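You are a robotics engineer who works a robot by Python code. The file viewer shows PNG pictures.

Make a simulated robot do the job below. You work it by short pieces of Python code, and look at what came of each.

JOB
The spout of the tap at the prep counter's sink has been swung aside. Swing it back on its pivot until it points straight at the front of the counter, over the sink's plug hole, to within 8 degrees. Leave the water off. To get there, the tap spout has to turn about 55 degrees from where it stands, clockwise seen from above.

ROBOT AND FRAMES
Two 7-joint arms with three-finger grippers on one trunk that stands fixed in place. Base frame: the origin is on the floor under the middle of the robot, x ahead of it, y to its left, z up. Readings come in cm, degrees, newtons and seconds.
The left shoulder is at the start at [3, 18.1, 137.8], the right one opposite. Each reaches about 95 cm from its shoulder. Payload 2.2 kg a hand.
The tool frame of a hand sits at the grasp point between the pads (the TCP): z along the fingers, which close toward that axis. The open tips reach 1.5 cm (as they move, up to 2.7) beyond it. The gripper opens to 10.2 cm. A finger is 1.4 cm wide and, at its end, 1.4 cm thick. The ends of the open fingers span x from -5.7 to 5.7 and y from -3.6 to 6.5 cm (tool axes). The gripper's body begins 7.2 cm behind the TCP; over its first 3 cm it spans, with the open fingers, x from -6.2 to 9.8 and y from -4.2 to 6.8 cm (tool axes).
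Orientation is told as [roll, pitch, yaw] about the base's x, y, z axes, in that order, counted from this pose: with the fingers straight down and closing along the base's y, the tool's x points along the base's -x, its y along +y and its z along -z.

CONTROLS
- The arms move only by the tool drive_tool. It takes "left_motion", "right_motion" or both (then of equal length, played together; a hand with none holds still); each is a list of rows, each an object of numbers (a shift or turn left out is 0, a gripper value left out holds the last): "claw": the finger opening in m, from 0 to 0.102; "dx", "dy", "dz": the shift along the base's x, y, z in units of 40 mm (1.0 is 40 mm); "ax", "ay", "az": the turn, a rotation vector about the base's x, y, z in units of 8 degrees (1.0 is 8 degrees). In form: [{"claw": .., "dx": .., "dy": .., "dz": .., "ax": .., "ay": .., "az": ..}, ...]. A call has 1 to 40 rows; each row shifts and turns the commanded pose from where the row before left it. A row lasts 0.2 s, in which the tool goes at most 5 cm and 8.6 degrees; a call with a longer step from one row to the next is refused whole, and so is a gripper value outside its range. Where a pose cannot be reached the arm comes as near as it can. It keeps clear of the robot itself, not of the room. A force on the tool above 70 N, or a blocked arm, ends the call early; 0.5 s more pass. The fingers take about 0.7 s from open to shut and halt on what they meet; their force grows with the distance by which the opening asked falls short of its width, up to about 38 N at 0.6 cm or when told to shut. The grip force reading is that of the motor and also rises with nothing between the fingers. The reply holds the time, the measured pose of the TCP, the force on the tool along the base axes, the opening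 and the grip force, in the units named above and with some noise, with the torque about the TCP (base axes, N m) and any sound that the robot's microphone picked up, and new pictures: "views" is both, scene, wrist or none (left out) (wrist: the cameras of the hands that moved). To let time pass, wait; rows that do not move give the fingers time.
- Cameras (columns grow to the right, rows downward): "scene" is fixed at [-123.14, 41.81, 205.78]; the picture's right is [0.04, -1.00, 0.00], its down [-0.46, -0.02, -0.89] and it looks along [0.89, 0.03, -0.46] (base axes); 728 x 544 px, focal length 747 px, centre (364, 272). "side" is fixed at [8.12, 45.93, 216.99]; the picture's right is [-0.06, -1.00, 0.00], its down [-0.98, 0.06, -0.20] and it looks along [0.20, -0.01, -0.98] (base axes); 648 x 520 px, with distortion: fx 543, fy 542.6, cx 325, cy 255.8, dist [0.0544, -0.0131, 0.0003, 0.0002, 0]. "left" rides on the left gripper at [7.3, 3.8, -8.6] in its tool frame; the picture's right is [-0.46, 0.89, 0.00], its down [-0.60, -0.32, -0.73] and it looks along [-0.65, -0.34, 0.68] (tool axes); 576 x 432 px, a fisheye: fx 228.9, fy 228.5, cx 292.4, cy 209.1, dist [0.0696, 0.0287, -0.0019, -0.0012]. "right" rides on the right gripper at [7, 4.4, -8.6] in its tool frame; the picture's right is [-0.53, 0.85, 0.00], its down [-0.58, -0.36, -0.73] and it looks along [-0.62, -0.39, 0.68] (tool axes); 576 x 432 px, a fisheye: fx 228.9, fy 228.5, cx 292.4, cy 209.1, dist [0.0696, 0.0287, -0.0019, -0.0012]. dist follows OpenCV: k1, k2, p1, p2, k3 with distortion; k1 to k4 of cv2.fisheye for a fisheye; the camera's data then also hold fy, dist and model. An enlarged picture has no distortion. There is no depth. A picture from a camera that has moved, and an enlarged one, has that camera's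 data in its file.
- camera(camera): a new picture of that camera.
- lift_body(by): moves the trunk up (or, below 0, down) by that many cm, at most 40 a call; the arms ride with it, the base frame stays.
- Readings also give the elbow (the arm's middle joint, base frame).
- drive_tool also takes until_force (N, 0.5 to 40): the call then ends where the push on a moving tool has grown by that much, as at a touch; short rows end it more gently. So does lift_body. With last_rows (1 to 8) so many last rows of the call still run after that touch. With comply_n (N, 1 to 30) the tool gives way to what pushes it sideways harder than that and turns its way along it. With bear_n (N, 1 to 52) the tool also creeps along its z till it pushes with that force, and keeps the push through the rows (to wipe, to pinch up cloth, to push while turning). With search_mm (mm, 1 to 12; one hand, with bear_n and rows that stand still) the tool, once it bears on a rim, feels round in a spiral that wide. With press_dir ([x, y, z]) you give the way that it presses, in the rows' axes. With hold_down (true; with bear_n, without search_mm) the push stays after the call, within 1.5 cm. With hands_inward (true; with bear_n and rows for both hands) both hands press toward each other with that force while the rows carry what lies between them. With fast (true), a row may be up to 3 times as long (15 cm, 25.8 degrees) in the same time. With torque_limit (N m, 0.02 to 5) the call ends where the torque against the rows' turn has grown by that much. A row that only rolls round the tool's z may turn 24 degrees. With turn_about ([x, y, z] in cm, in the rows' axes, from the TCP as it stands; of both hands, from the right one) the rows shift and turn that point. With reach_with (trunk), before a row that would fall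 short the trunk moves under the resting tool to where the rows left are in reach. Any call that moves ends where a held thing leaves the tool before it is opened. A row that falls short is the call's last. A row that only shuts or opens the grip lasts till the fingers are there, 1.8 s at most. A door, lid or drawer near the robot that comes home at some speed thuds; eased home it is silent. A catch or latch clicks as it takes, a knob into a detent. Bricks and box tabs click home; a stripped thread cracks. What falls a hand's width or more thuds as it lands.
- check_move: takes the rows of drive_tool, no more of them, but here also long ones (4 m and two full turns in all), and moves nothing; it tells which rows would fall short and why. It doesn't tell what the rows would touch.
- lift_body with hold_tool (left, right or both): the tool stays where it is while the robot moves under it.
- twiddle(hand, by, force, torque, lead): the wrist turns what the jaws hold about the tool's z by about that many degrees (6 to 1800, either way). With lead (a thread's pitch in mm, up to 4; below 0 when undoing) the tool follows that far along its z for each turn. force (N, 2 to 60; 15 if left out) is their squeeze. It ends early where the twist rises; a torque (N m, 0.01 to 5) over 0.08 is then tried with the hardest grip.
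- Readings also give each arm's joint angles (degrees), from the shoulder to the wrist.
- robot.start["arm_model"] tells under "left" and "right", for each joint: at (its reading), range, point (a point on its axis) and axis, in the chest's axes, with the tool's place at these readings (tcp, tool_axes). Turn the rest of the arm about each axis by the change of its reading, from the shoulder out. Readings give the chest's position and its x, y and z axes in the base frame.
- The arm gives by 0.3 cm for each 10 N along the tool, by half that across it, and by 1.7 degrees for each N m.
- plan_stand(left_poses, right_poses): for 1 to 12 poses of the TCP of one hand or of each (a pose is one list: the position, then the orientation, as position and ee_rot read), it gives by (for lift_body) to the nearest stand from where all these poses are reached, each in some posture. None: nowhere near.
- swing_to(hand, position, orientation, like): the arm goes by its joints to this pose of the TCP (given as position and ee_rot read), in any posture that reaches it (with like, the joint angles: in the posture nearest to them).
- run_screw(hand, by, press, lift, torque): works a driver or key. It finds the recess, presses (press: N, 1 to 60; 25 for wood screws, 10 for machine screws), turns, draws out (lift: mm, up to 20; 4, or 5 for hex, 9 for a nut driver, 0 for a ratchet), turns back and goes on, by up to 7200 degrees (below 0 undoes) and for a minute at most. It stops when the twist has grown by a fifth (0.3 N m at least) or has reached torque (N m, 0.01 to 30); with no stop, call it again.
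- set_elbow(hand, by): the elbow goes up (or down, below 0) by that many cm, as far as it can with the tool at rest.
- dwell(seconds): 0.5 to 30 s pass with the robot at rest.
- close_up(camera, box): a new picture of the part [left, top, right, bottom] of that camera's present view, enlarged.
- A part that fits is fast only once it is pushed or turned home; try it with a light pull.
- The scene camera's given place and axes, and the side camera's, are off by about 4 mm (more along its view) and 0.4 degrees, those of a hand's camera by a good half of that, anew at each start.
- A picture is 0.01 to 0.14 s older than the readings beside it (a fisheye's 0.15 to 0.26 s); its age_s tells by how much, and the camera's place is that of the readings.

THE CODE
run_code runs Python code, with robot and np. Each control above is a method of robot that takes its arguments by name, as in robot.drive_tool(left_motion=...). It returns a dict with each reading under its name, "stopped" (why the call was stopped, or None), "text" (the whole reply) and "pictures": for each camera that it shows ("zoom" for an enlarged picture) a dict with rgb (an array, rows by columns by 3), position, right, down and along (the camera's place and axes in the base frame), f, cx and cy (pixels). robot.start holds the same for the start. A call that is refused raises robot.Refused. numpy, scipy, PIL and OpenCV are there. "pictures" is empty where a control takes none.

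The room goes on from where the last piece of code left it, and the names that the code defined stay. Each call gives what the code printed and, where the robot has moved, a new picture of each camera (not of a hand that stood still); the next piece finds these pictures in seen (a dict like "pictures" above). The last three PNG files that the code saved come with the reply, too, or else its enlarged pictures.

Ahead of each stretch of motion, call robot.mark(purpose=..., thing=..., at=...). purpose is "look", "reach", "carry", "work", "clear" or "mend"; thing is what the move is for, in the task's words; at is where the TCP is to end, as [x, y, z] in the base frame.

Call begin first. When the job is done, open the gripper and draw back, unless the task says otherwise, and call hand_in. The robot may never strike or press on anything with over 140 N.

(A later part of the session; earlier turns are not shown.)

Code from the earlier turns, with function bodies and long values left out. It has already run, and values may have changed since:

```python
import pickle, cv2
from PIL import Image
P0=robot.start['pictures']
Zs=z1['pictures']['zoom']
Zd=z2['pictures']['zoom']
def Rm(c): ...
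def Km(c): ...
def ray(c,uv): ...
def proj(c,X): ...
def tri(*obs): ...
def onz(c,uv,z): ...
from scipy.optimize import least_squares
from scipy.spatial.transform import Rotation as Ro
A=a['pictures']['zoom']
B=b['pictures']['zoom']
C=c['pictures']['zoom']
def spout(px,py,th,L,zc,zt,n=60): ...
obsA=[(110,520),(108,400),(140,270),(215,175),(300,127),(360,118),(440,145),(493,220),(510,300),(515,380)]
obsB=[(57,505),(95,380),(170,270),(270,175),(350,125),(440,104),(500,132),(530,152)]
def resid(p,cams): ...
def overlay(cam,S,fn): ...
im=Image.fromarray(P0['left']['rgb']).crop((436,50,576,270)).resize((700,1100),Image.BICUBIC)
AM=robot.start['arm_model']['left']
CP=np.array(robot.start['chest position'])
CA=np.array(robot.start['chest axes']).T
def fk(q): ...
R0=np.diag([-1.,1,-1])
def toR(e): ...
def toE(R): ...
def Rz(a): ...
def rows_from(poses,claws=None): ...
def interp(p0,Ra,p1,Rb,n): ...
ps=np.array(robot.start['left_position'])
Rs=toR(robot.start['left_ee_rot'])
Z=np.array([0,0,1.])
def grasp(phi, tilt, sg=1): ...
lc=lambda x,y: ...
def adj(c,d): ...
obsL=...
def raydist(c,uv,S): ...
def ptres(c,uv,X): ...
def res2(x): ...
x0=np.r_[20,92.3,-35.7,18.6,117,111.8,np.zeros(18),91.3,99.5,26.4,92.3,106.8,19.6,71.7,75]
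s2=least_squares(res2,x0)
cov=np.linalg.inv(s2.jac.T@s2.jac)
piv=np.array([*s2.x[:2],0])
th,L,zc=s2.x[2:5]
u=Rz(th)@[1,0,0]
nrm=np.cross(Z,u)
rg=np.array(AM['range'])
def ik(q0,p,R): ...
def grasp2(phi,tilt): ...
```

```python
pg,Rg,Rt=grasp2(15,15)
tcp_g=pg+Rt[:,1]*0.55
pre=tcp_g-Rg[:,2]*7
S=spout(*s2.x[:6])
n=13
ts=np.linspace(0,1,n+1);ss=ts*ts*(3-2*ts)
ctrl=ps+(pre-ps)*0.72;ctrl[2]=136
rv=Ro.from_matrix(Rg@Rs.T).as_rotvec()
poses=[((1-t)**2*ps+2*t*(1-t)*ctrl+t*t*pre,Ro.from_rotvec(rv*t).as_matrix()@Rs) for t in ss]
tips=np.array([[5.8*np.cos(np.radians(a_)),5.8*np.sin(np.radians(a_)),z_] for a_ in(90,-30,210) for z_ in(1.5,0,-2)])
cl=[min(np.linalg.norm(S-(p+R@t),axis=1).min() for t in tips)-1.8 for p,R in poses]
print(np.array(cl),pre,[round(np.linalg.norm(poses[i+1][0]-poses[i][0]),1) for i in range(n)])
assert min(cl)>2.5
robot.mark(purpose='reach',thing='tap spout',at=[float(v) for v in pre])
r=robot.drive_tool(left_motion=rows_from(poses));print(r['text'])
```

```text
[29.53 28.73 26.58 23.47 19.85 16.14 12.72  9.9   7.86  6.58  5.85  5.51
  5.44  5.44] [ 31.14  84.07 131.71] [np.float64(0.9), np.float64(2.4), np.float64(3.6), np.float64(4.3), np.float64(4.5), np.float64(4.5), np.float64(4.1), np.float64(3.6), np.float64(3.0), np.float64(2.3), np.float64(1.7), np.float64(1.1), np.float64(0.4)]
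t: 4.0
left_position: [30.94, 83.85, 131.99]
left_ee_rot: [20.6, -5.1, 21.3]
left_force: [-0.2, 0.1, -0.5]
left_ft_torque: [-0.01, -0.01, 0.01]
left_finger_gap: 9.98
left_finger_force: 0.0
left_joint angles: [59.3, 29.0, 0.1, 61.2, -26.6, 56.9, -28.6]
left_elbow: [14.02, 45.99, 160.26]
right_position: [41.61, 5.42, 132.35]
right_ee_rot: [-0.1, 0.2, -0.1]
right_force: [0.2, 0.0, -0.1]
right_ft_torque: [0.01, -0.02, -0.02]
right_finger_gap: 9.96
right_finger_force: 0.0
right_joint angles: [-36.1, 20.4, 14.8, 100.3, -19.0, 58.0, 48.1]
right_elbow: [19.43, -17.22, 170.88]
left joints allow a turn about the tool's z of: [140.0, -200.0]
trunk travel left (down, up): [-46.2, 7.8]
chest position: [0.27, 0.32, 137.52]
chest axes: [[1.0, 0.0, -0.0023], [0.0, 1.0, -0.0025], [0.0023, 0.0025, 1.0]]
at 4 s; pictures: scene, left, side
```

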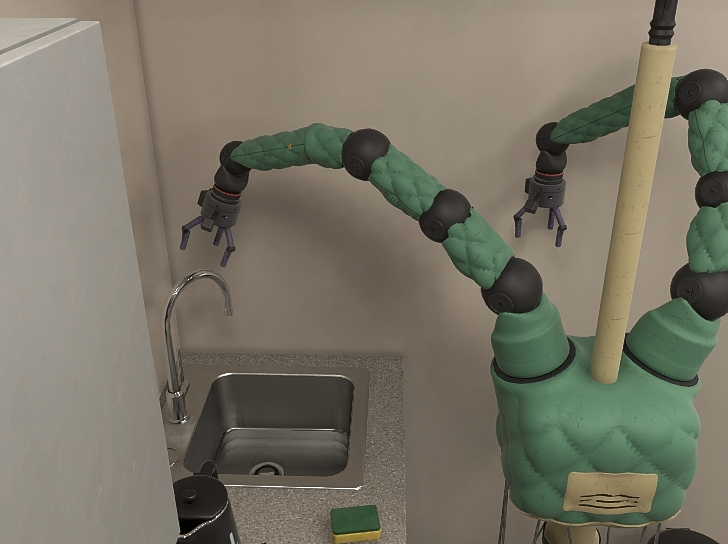

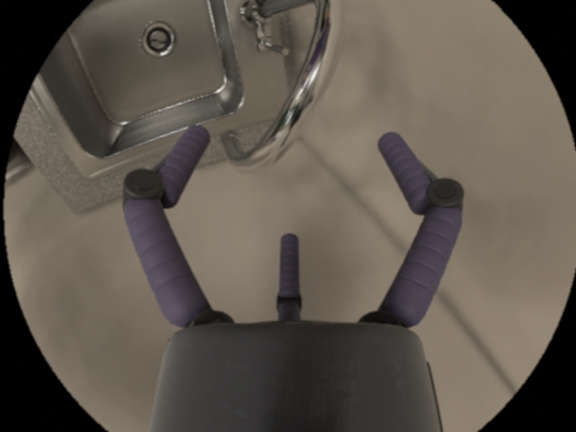

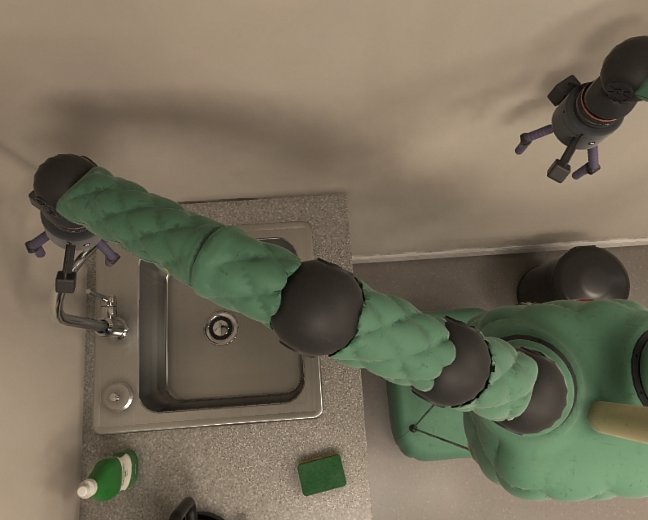

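```python
r1=r;L1=seen['left'];print({k:v for k,v in L1.items() if k!='rgb'})
def crop_ov(cam,box,k,S,fn):
    im=np.array(Image.fromarray(cam['rgb']).crop(box).resize(((box[2]-box[0])*k,(box[3]-box[1])*k),Image.BICUBIC))
    im=np.clip((im.astype(float)-40)*1.7,0,255).astype(np.uint8)
    for X in S[::3]:
        u_=(proj(cam,X)-box[:2])*k;cv2.circle(im,(int(round(u_[0])),int(round(u_[1]))),2,(255,0,0),-1)
    Image.fromarray(im).save(fn)
crop_ov(L1,(200,0,370,190),5,S,'l1.png')
```

```text
{'position': array([ 23.28,  81.39, 140.38]), 'right': array([0.11, 0.93, 0.35]), 'down': array([ 0.71, -0.32,  0.63]), 'along': array([ 0.7 ,  0.18, -0.69]), 'f': 228.9, 'cx': 292.4, 'cy': 209.1, 'fy': 228.5, 'dist': array([ 0.07,  0.03, -0.  , -0.  ]), 'model': 'fisheye', 'age_s': 0.198}
at 4 s; pictures: l1.png
```

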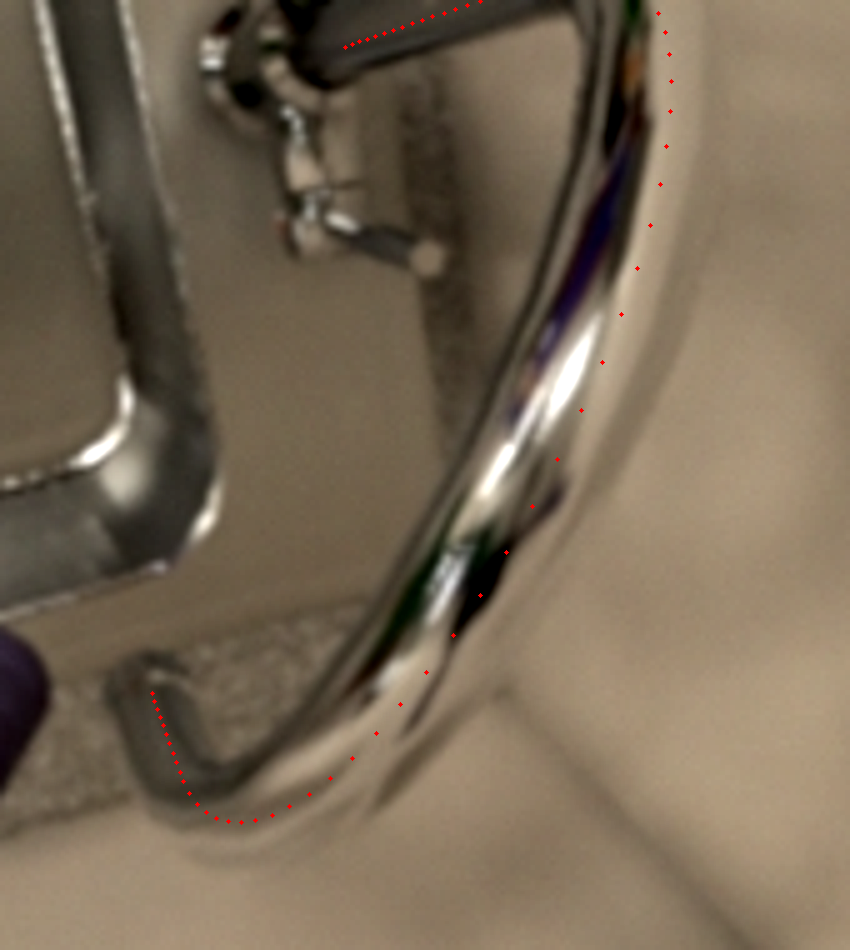

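```python
l1=lambda x,y:(200+x/5,y/5)
obsL1=[l1(*p) for p in [(645,80),(632,200),(588,350),(518,500),(455,610),(380,720),(240,822),(170,750)]]
def res3(x):
    p=x[:6];ds=x[6:24].reshape(3,6);F=x[26:].reshape(-1,3);S=spout(*p);cc=adj(L1,ds[2])
    r=[raydist(cc,o,S)/0.1 for o in obsL1]
    for X,uv in[(S[-1],l1(150,688)),(F[0],l1(427,258)),(F[1],(158,39.5)),(np.array([p[0],p[1],x[25]]),l1(330,42))]:
        r+=list(ptres(cc,uv,X)/0.2)
    return np.r_[res2(x),r]
s3=least_squares(res3,s2.x);print(s3.x[:6],s3.x[24:],s3.cost)
assert np.abs(s3.x[:5]-s2.x[:5]).max()<1
piv=np.array([*s3.x[:2],0]);th,L,zc=s3.x[2:5];u=Rz(th)@[1,0,0];nrm=np.cross(Z,u);DS=s3.x[6:24].reshape(3,6);S=spout(*s3.x[:6])
pg,Rg,Rt=grasp2(15,15)
tcp_g=pg+Rt[:,1]*0.55+Rg[:,2]*0.4
pc=np.array(r['left_position']);Rc=toR(r['left_ee_rot'])
rv=Ro.from_matrix(Rg@Rc.T).as_rotvec()
poses=[(pc+(tcp_g-pc)*t,Ro.from_rotvec(rv*t).as_matrix()@Rc) for t in [0,.12,.34,.58,.79,.93,1]]
robot.mark(purpose='reach',thing='tap spout',at=[float(v) for v in tcp_g])
r=robot.drive_tool(left_motion=rows_from(poses),views='wrist');print(tcp_g,r['text'])
crop_ov(r['pictures']['left'],(150,50,450,330),3,S,'l2.png')
```

```text
[ 20.69  93.02 -35.15  19.17 115.61 110.27] [ 89.91  98.17  27.28  92.94 105.48  20.47  72.08  73.24] 24.750208524920435
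[ 30.87  86.63 124.63] t: 5.5
left_position: [30.69, 86.74, 124.44]
left_ee_rot: [20.4, -5.0, 21.7]
left_force: [0.3, -0.5, -0.5]
left_ft_torque: [0.01, -0.01, 0.04]
left_finger_gap: 9.98
left_finger_force: 0.0
left_joint angles: [61.8, 37.4, 1.1, 55.5, -26.4, 52.8, -28.8]
left_elbow: [15.12, 49.06, 155.43]
right_position: [41.63, 5.43, 132.35]
right_ee_rot: [-0.1, 0.2, -0.1]
right_force: [0.5, 0.0, 0.1]
right_ft_torque: [0.04, -0.03, 0.01]
right_finger_gap: 9.96
right_finger_force: 0.1
right_joint angles: [-36.0, 20.3, 14.8, 100.3, -19.0, 58.0, 48.1]
right_elbow: [19.43, -17.53, 170.68]
left joints allow a turn about the tool's z of: [140.0, -200.0]
trunk travel left (down, up): [-46.2, 7.8]
chest position: [0.29, 0.36, 137.52]
chest axes: [[1.0, 0.0, -0.0024], [0.0, 1.0, -0.0028], [0.0024, 0.0028, 1.0]]
at 6 s; pictures: scene, left, side, l2.png
```

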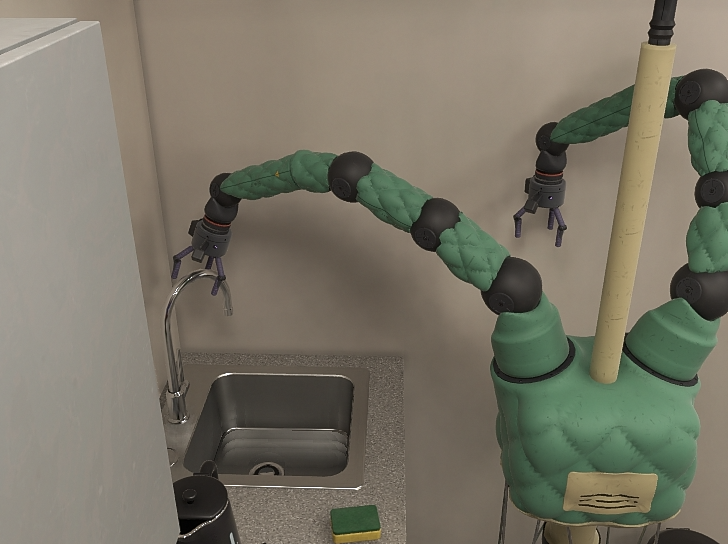

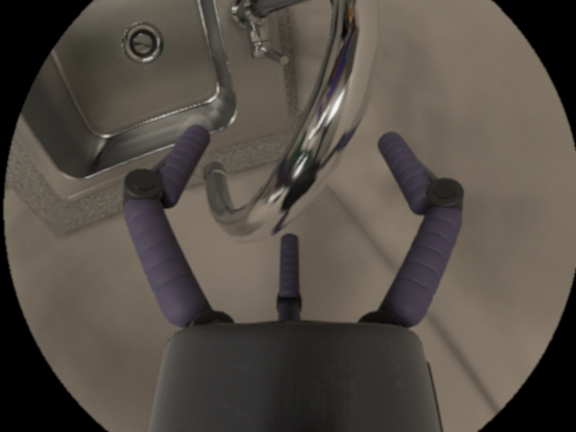

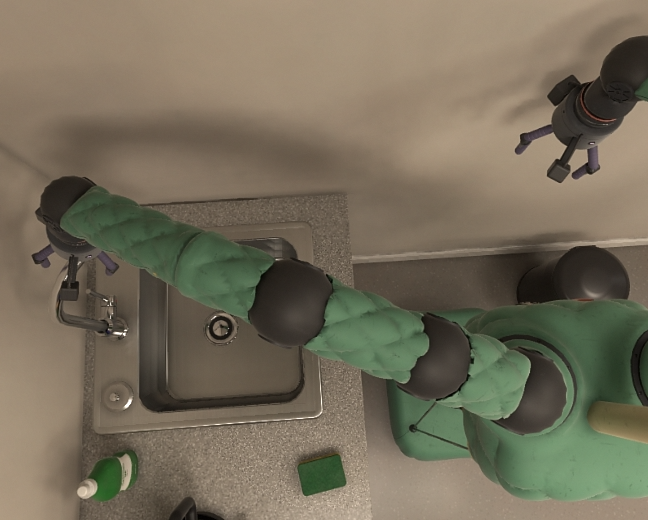

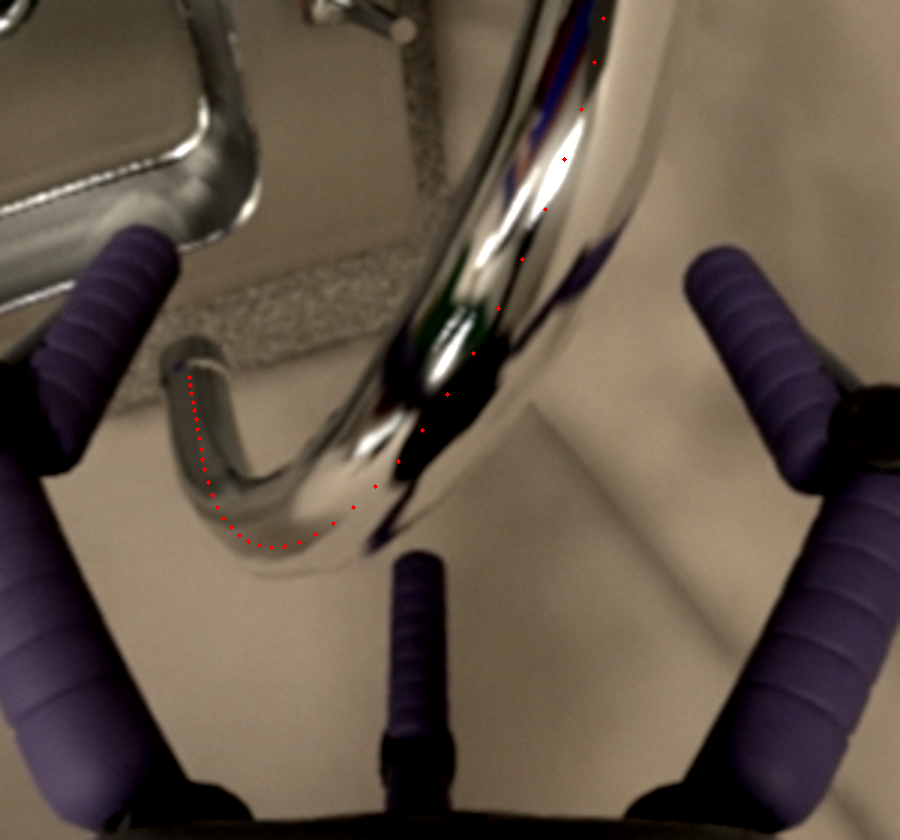

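```python
robot.mark(purpose='reach',thing='tap spout',at=[float(v) for v in r['left_position']])
r=robot.drive_tool(left_motion=[dict(claw=0.029)],views='wrist');print(r['text'])
crop_ov(r['pictures']['left'],(150,50,450,330),3,S,'l2.png')
```

```text
t: 7.1
left_position: [30.89, 86.73, 124.33]
left_ee_rot: [20.4, -5.1, 21.9]
left_force: [-0.3, 0.0, -1.1]
left_mean force: [-0.13, -0.13, -0.57]
left_ft_torque: [0.03, -0.05, 0.14]
left_finger_gap: 3.03
left_finger_force: 13.8
left_joint angles: [61.7, 37.7, 1.1, 55.2, -26.6, 53.1, -28.3]
left_elbow: [15.25, 49.34, 155.31]
right_position: [41.62, 5.43, 132.35]
right_ee_rot: [-0.1, 0.2, -0.1]
right_force: [-0.5, 0.3, -0.1]
right_mean force: [0.05, -0.4, 0.0]
right_ft_torque: [0.02, 0.05, 0.05]
right_finger_gap: 9.96
right_finger_force: 0.0
right_joint angles: [-36.0, 20.4, 14.8, 100.3, -19.0, 58.0, 48.1]
right_elbow: [19.43, -17.53, 170.68]
left joints allow a turn about the tool's z of: [140.0, -200.0]
trunk travel left (down, up): [-46.2, 7.8]
chest position: [0.28, 0.35, 137.52]
chest axes: [[1.0, 0.0, -0.0023], [0.0, 1.0, -0.0027], [0.0023, 0.0027, 1.0]]
at 7 s; pictures: scene, left, side, l2.png
```

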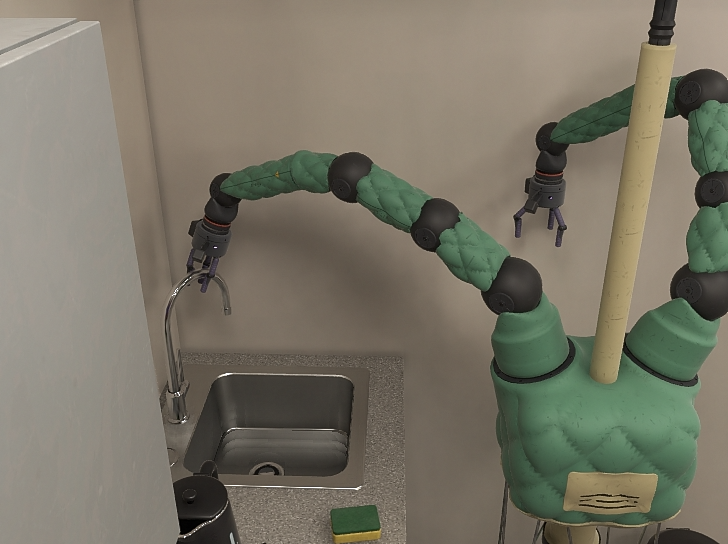

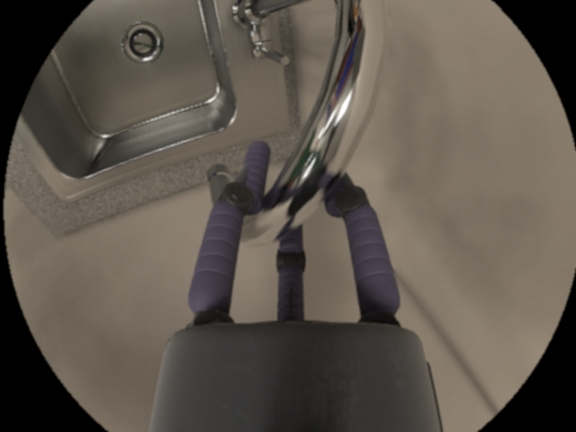

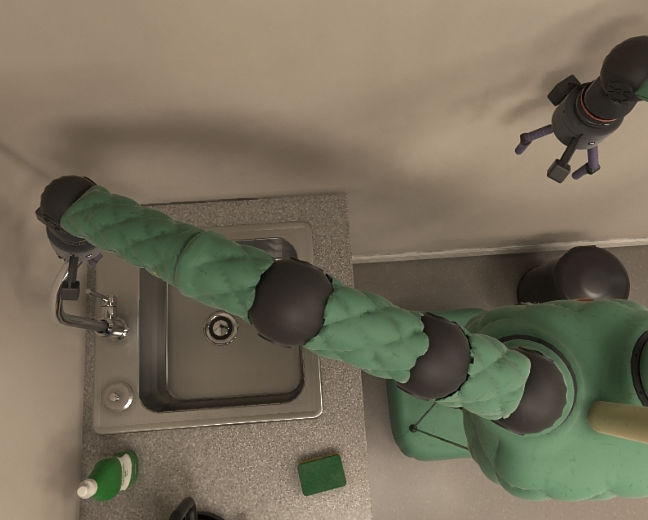

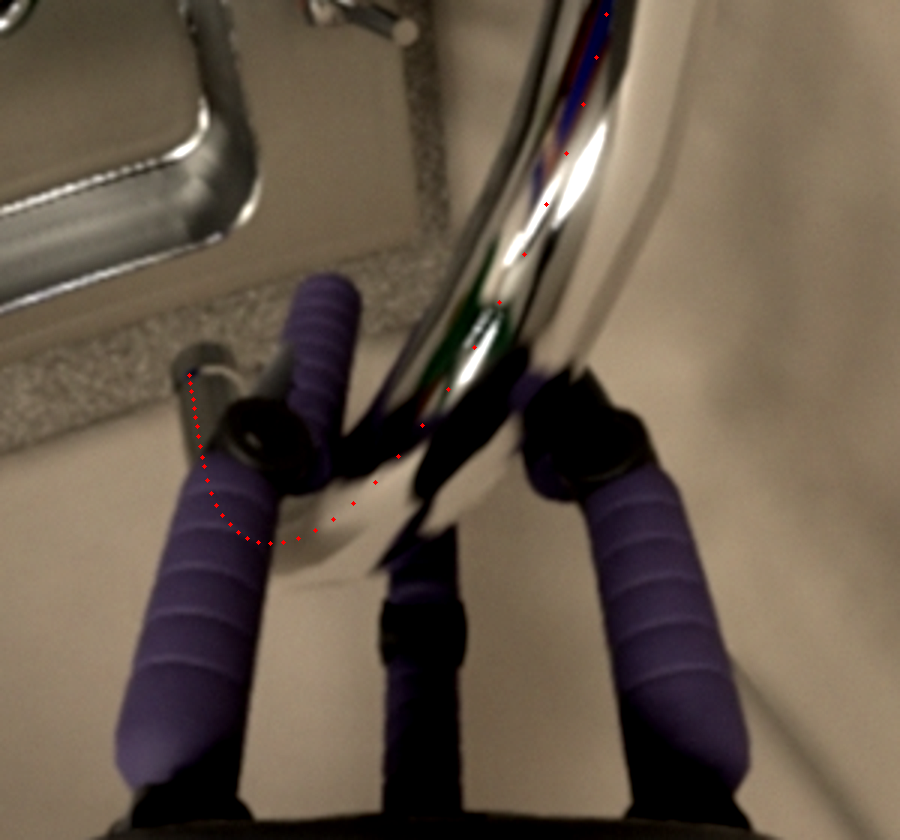

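```python
pc=np.array(r['left_position']);Rc=toR(r['left_ee_rot'])
pv=np.array([piv[0],piv[1],pc[2]])
w=np.array([.35,.7]+[1]*9+[.7,.35]);w=w/w.sum()*57
rows=[dict(az=float(-a_/8)) for a_ in w]
end=pv+Rz(-57)@(pc-pv)
robot.mark(purpose='work',thing='tap spout',at=[float(v) for v in end])
r=robot.drive_tool(left_motion=rows,turn_about=[float(v) for v in pv-pc],until_force=22,views='wrist');print(end,r['text'])
Sg=spout(piv[0],piv[1],-90,*s3.x[3:6])
crop_ov(r['pictures']['left'],(130,0,430,300),3,Sg,'l2.png')
a2=robot.close_up(camera='scene',box=[130,250,330,490])['pictures']['zoom'];b2=robot.close_up(camera='side',box=[30,240,260,410])['pictures']['zoom']
overlay(adj(a2,DS[0]),Sg,'oa.png');overlay(adj(b2,DS[1]),Sg,'ob.png')
```

```text
[ 20.97  81.04 124.33] t: 12.4
left_position: [20.94, 80.4, 124.39]
left_ee_rot: [20.4, -5.5, -34.8]
left_force: [-0.1, -15.8, -0.1]
left_ft_torque: [0.01, -0.12, 0.28]
left_finger_gap: 3.03
left_finger_force: 22.0
left_joint angles: [77.3, 18.5, 7.6, 79.8, 13.9, 38.5, -122.1]
left_elbow: [6.94, 45.38, 162.83]
right_position: [41.59, 5.42, 132.44]
right_ee_rot: [-0.1, 0.2, -0.1]
right_force: [0.2, -0.2, 0.1]
right_ft_torque: [0.02, -0.05, -0.03]
right_finger_gap: 9.96
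right_finger_force: 0.1
right_joint angles: [-36.2, 20.7, 14.8, 99.9, -19.0, 58.2, 48.2]
right_elbow: [19.53, -17.33, 170.59]
left joints allow a turn about the tool's z of: [50.0, -290.0]
trunk travel left (down, up): [-46.2, 7.8]
chest position: [0.23, -0.04, 137.6]
chest axes: [[1.0, -0.0001, -0.0017], [0.0001, 1.0, 0.0], [0.0017, 0.0, 1.0]]
at 12 s; pictures: scene, left, side, l2.png, oa.png, ob.png
```

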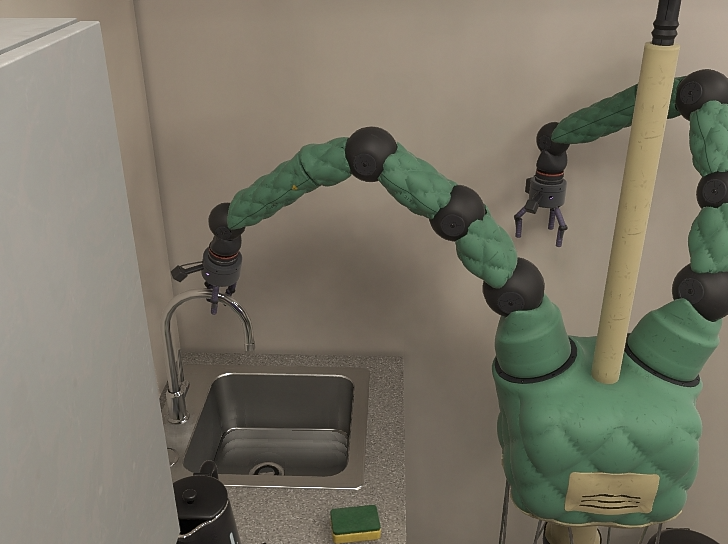

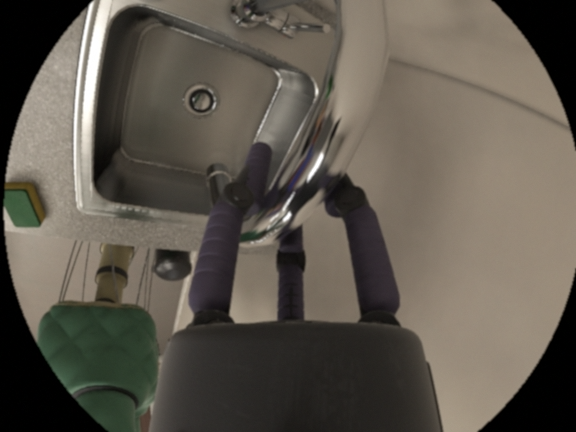

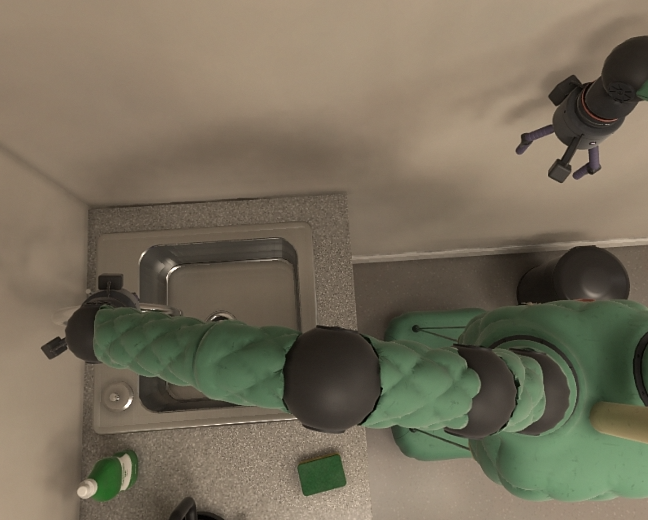

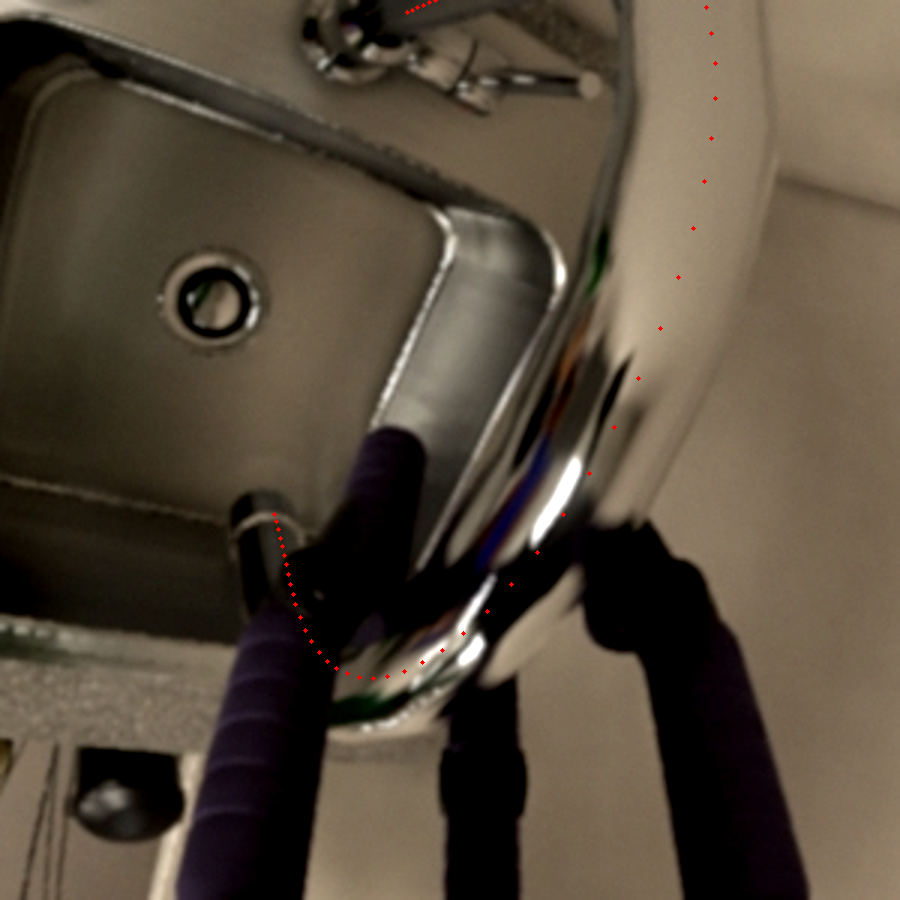

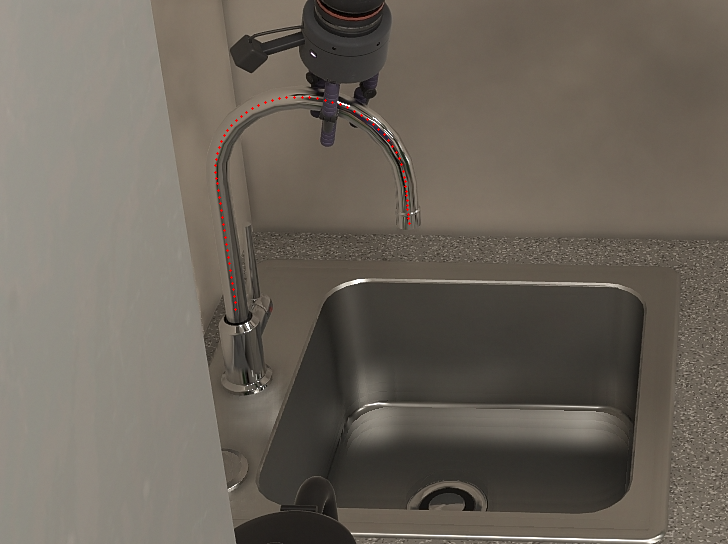

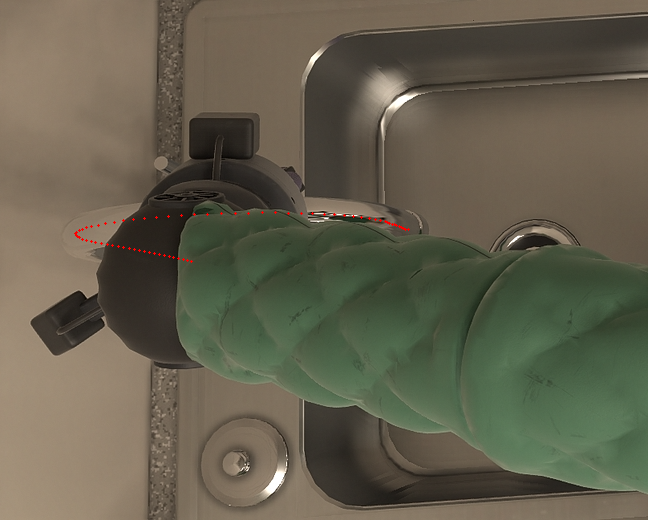

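```python
pc=np.array(r['left_position']);Rc=toR(r['left_ee_rot'])
c1=pc-Rc[:,2]*9;pe=pc-Rc[:,2]*11+np.array([-4,-7,0])
ts=np.linspace(0,1,8);ss=ts*ts*(3-2*ts)
poses=[((1-t)**2*pc+2*t*(1-t)*c1+t*t*pe,Rc) for t in ss]
dense=[(1-t)**2*pc+2*t*(1-t)*c1+t*t*pe for t in np.linspace(0,1,25)]
cl=np.array([min(np.linalg.norm(Sg-(p+[0,.6,0]+Rc@t),axis=1).min() for t in tips)-1.8 for p in dense]);print(cl,pe)
rows=[dict(claw=0.1)]+rows_from(poses)
ck=robot.check_move(left_motion=rows)['text'];print(ck)
assert cl.min()>0.8 and 'every row' in ck
robot.mark(purpose='clear',thing='tap spout',at=[float(v) for v in pe])
r=robot.drive_tool(left_motion=rows,views='wrist');print(r['text'])
L3=r['pictures']['left']
a3=robot.close_up(camera='scene',box=[130,250,330,490])['pictures']['zoom'];b3=robot.close_up(camera='side',box=[40,250,250,400])['pictures']['zoom']
overlay(adj(a3,DS[0]),Sg,'oa.png');overlay(adj(b3,DS[1]),Sg,'ob.png');overlay(adj(L3,DS[2]),Sg,'ol.png')
```

```text
[ 1.51  1.44  1.49  1.66  1.92  2.18  2.48  2.83  3.2   3.59  4.    4.41
  4.83  5.26  5.68  6.11  6.53  6.96  7.39  7.82  8.25  8.68  9.12  9.57
 10.02] [ 13.94  70.82 134.65]
every row is in reach
t: 16.5
left_position: [13.94, 71.64, 134.63]
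left_ee_rot: [20.7, -5.3, -35.1]
left_force: [0.5, 0.9, -0.7]
left_ft_torque: [-0.04, 0.04, 0.0]
left_finger_gap: 9.81
left_finger_force: 0.1
left_joint angles: [83.5, -3.8, 8.2, 97.3, 17.8, 43.6, -129.7]
left_elbow: [3.6, 34.74, 171.22]
right_position: [41.68, 5.45, 132.21]
right_ee_rot: [-0.1, 0.2, 0.0]
right_force: [0.2, -0.8, -0.2]
right_ft_torque: [0.01, 0.03, -0.03]
right_finger_gap: 9.96
right_finger_force: 0.1
right_joint angles: [-36.1, 20.6, 14.8, 100.0, -19.0, 58.1, 48.1]
right_elbow: [19.53, -17.33, 170.59]
left joints allow a turn about the tool's z of: [40.0, -300.0]
trunk travel left (down, up): [-46.2, 7.8]
chest position: [0.23, 0.34, 137.69]
chest axes: [[1.0, 0.0, -0.0017], [0.0, 1.0, -0.0022], [0.0017, 0.0022, 1.0]]
at 17 s; pictures: scene, left, side, oa.png, ob.png, ol.png
```

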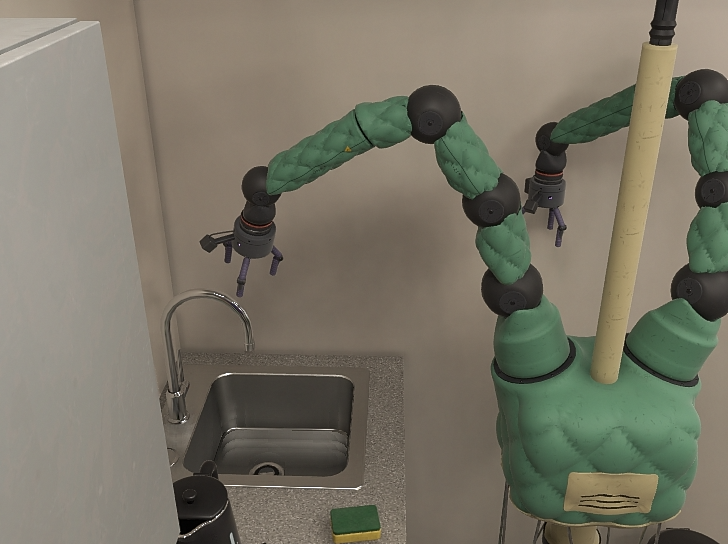

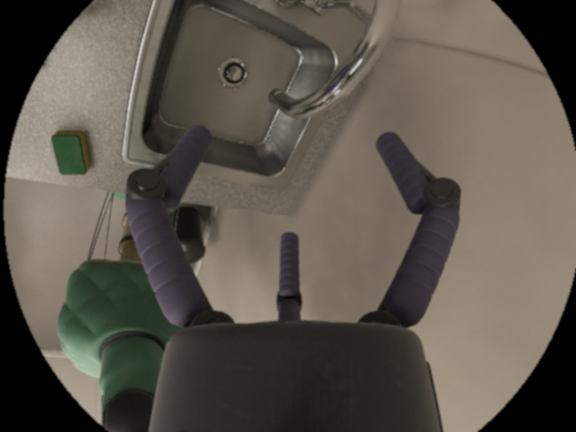

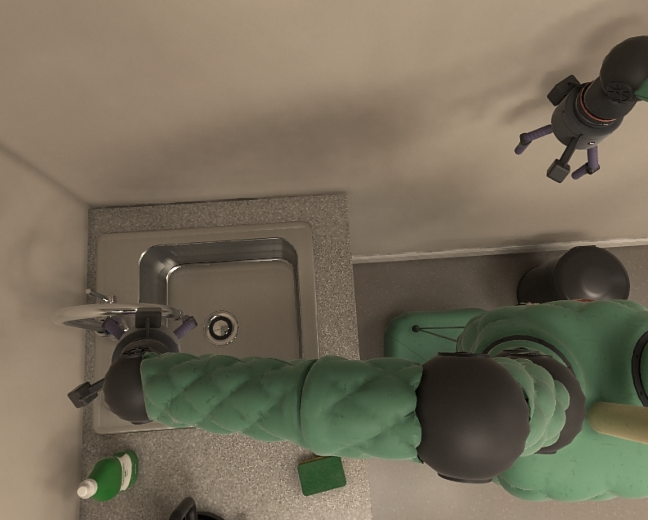

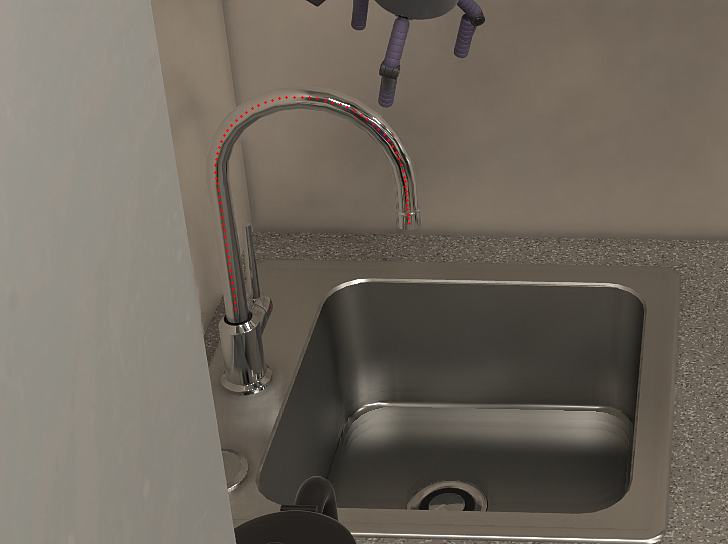

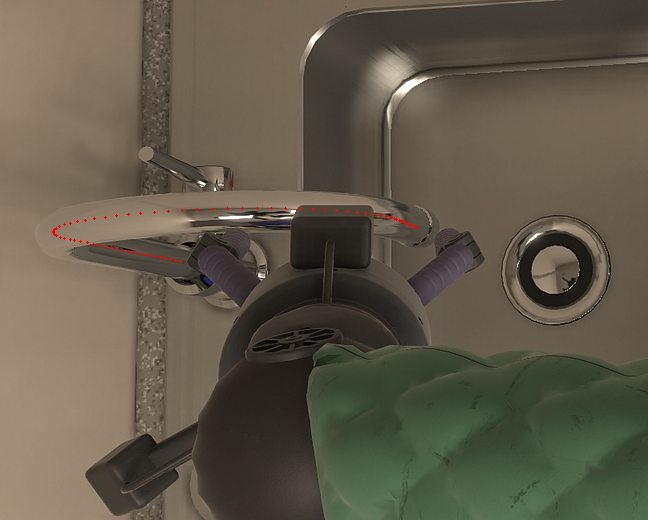

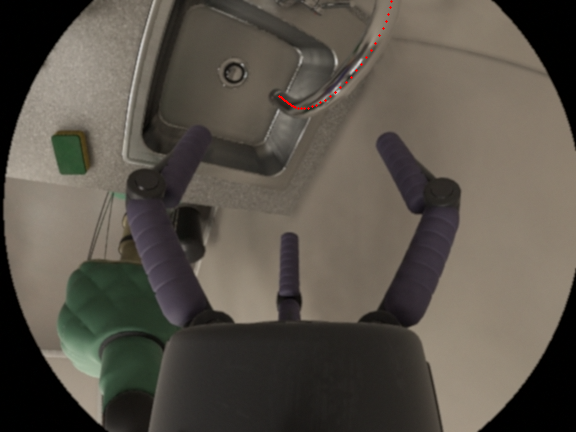

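```python
X,e=tri((adj(a3,DS[0]),(410,225)),(adj(b3,DS[1]),(421,229)),(adj(L3,DS[2]),(277,96)))
print('tip',X,e,'heading',np.degrees(np.arctan2(X[1]-piv[1],X[0]-piv[0])),'plug hole',s3.x[29:32])
print('lever end before/after',onz(B,(252,461),106),onz(b3,(146,154),106))
```

```text
tip [ 20.5   73.68 110.43] [0.07 0.09 0.12] heading -90.5631407329595 plug hole [20.47 72.08 73.24]
lever end before/after [ 26.69  93.19 106.  ] [ 26.66  93.2  106.  ]
at 17 s; pictures: none, as the robot has not moved
```

Request:
hand_in()

```text
Handed in.
```

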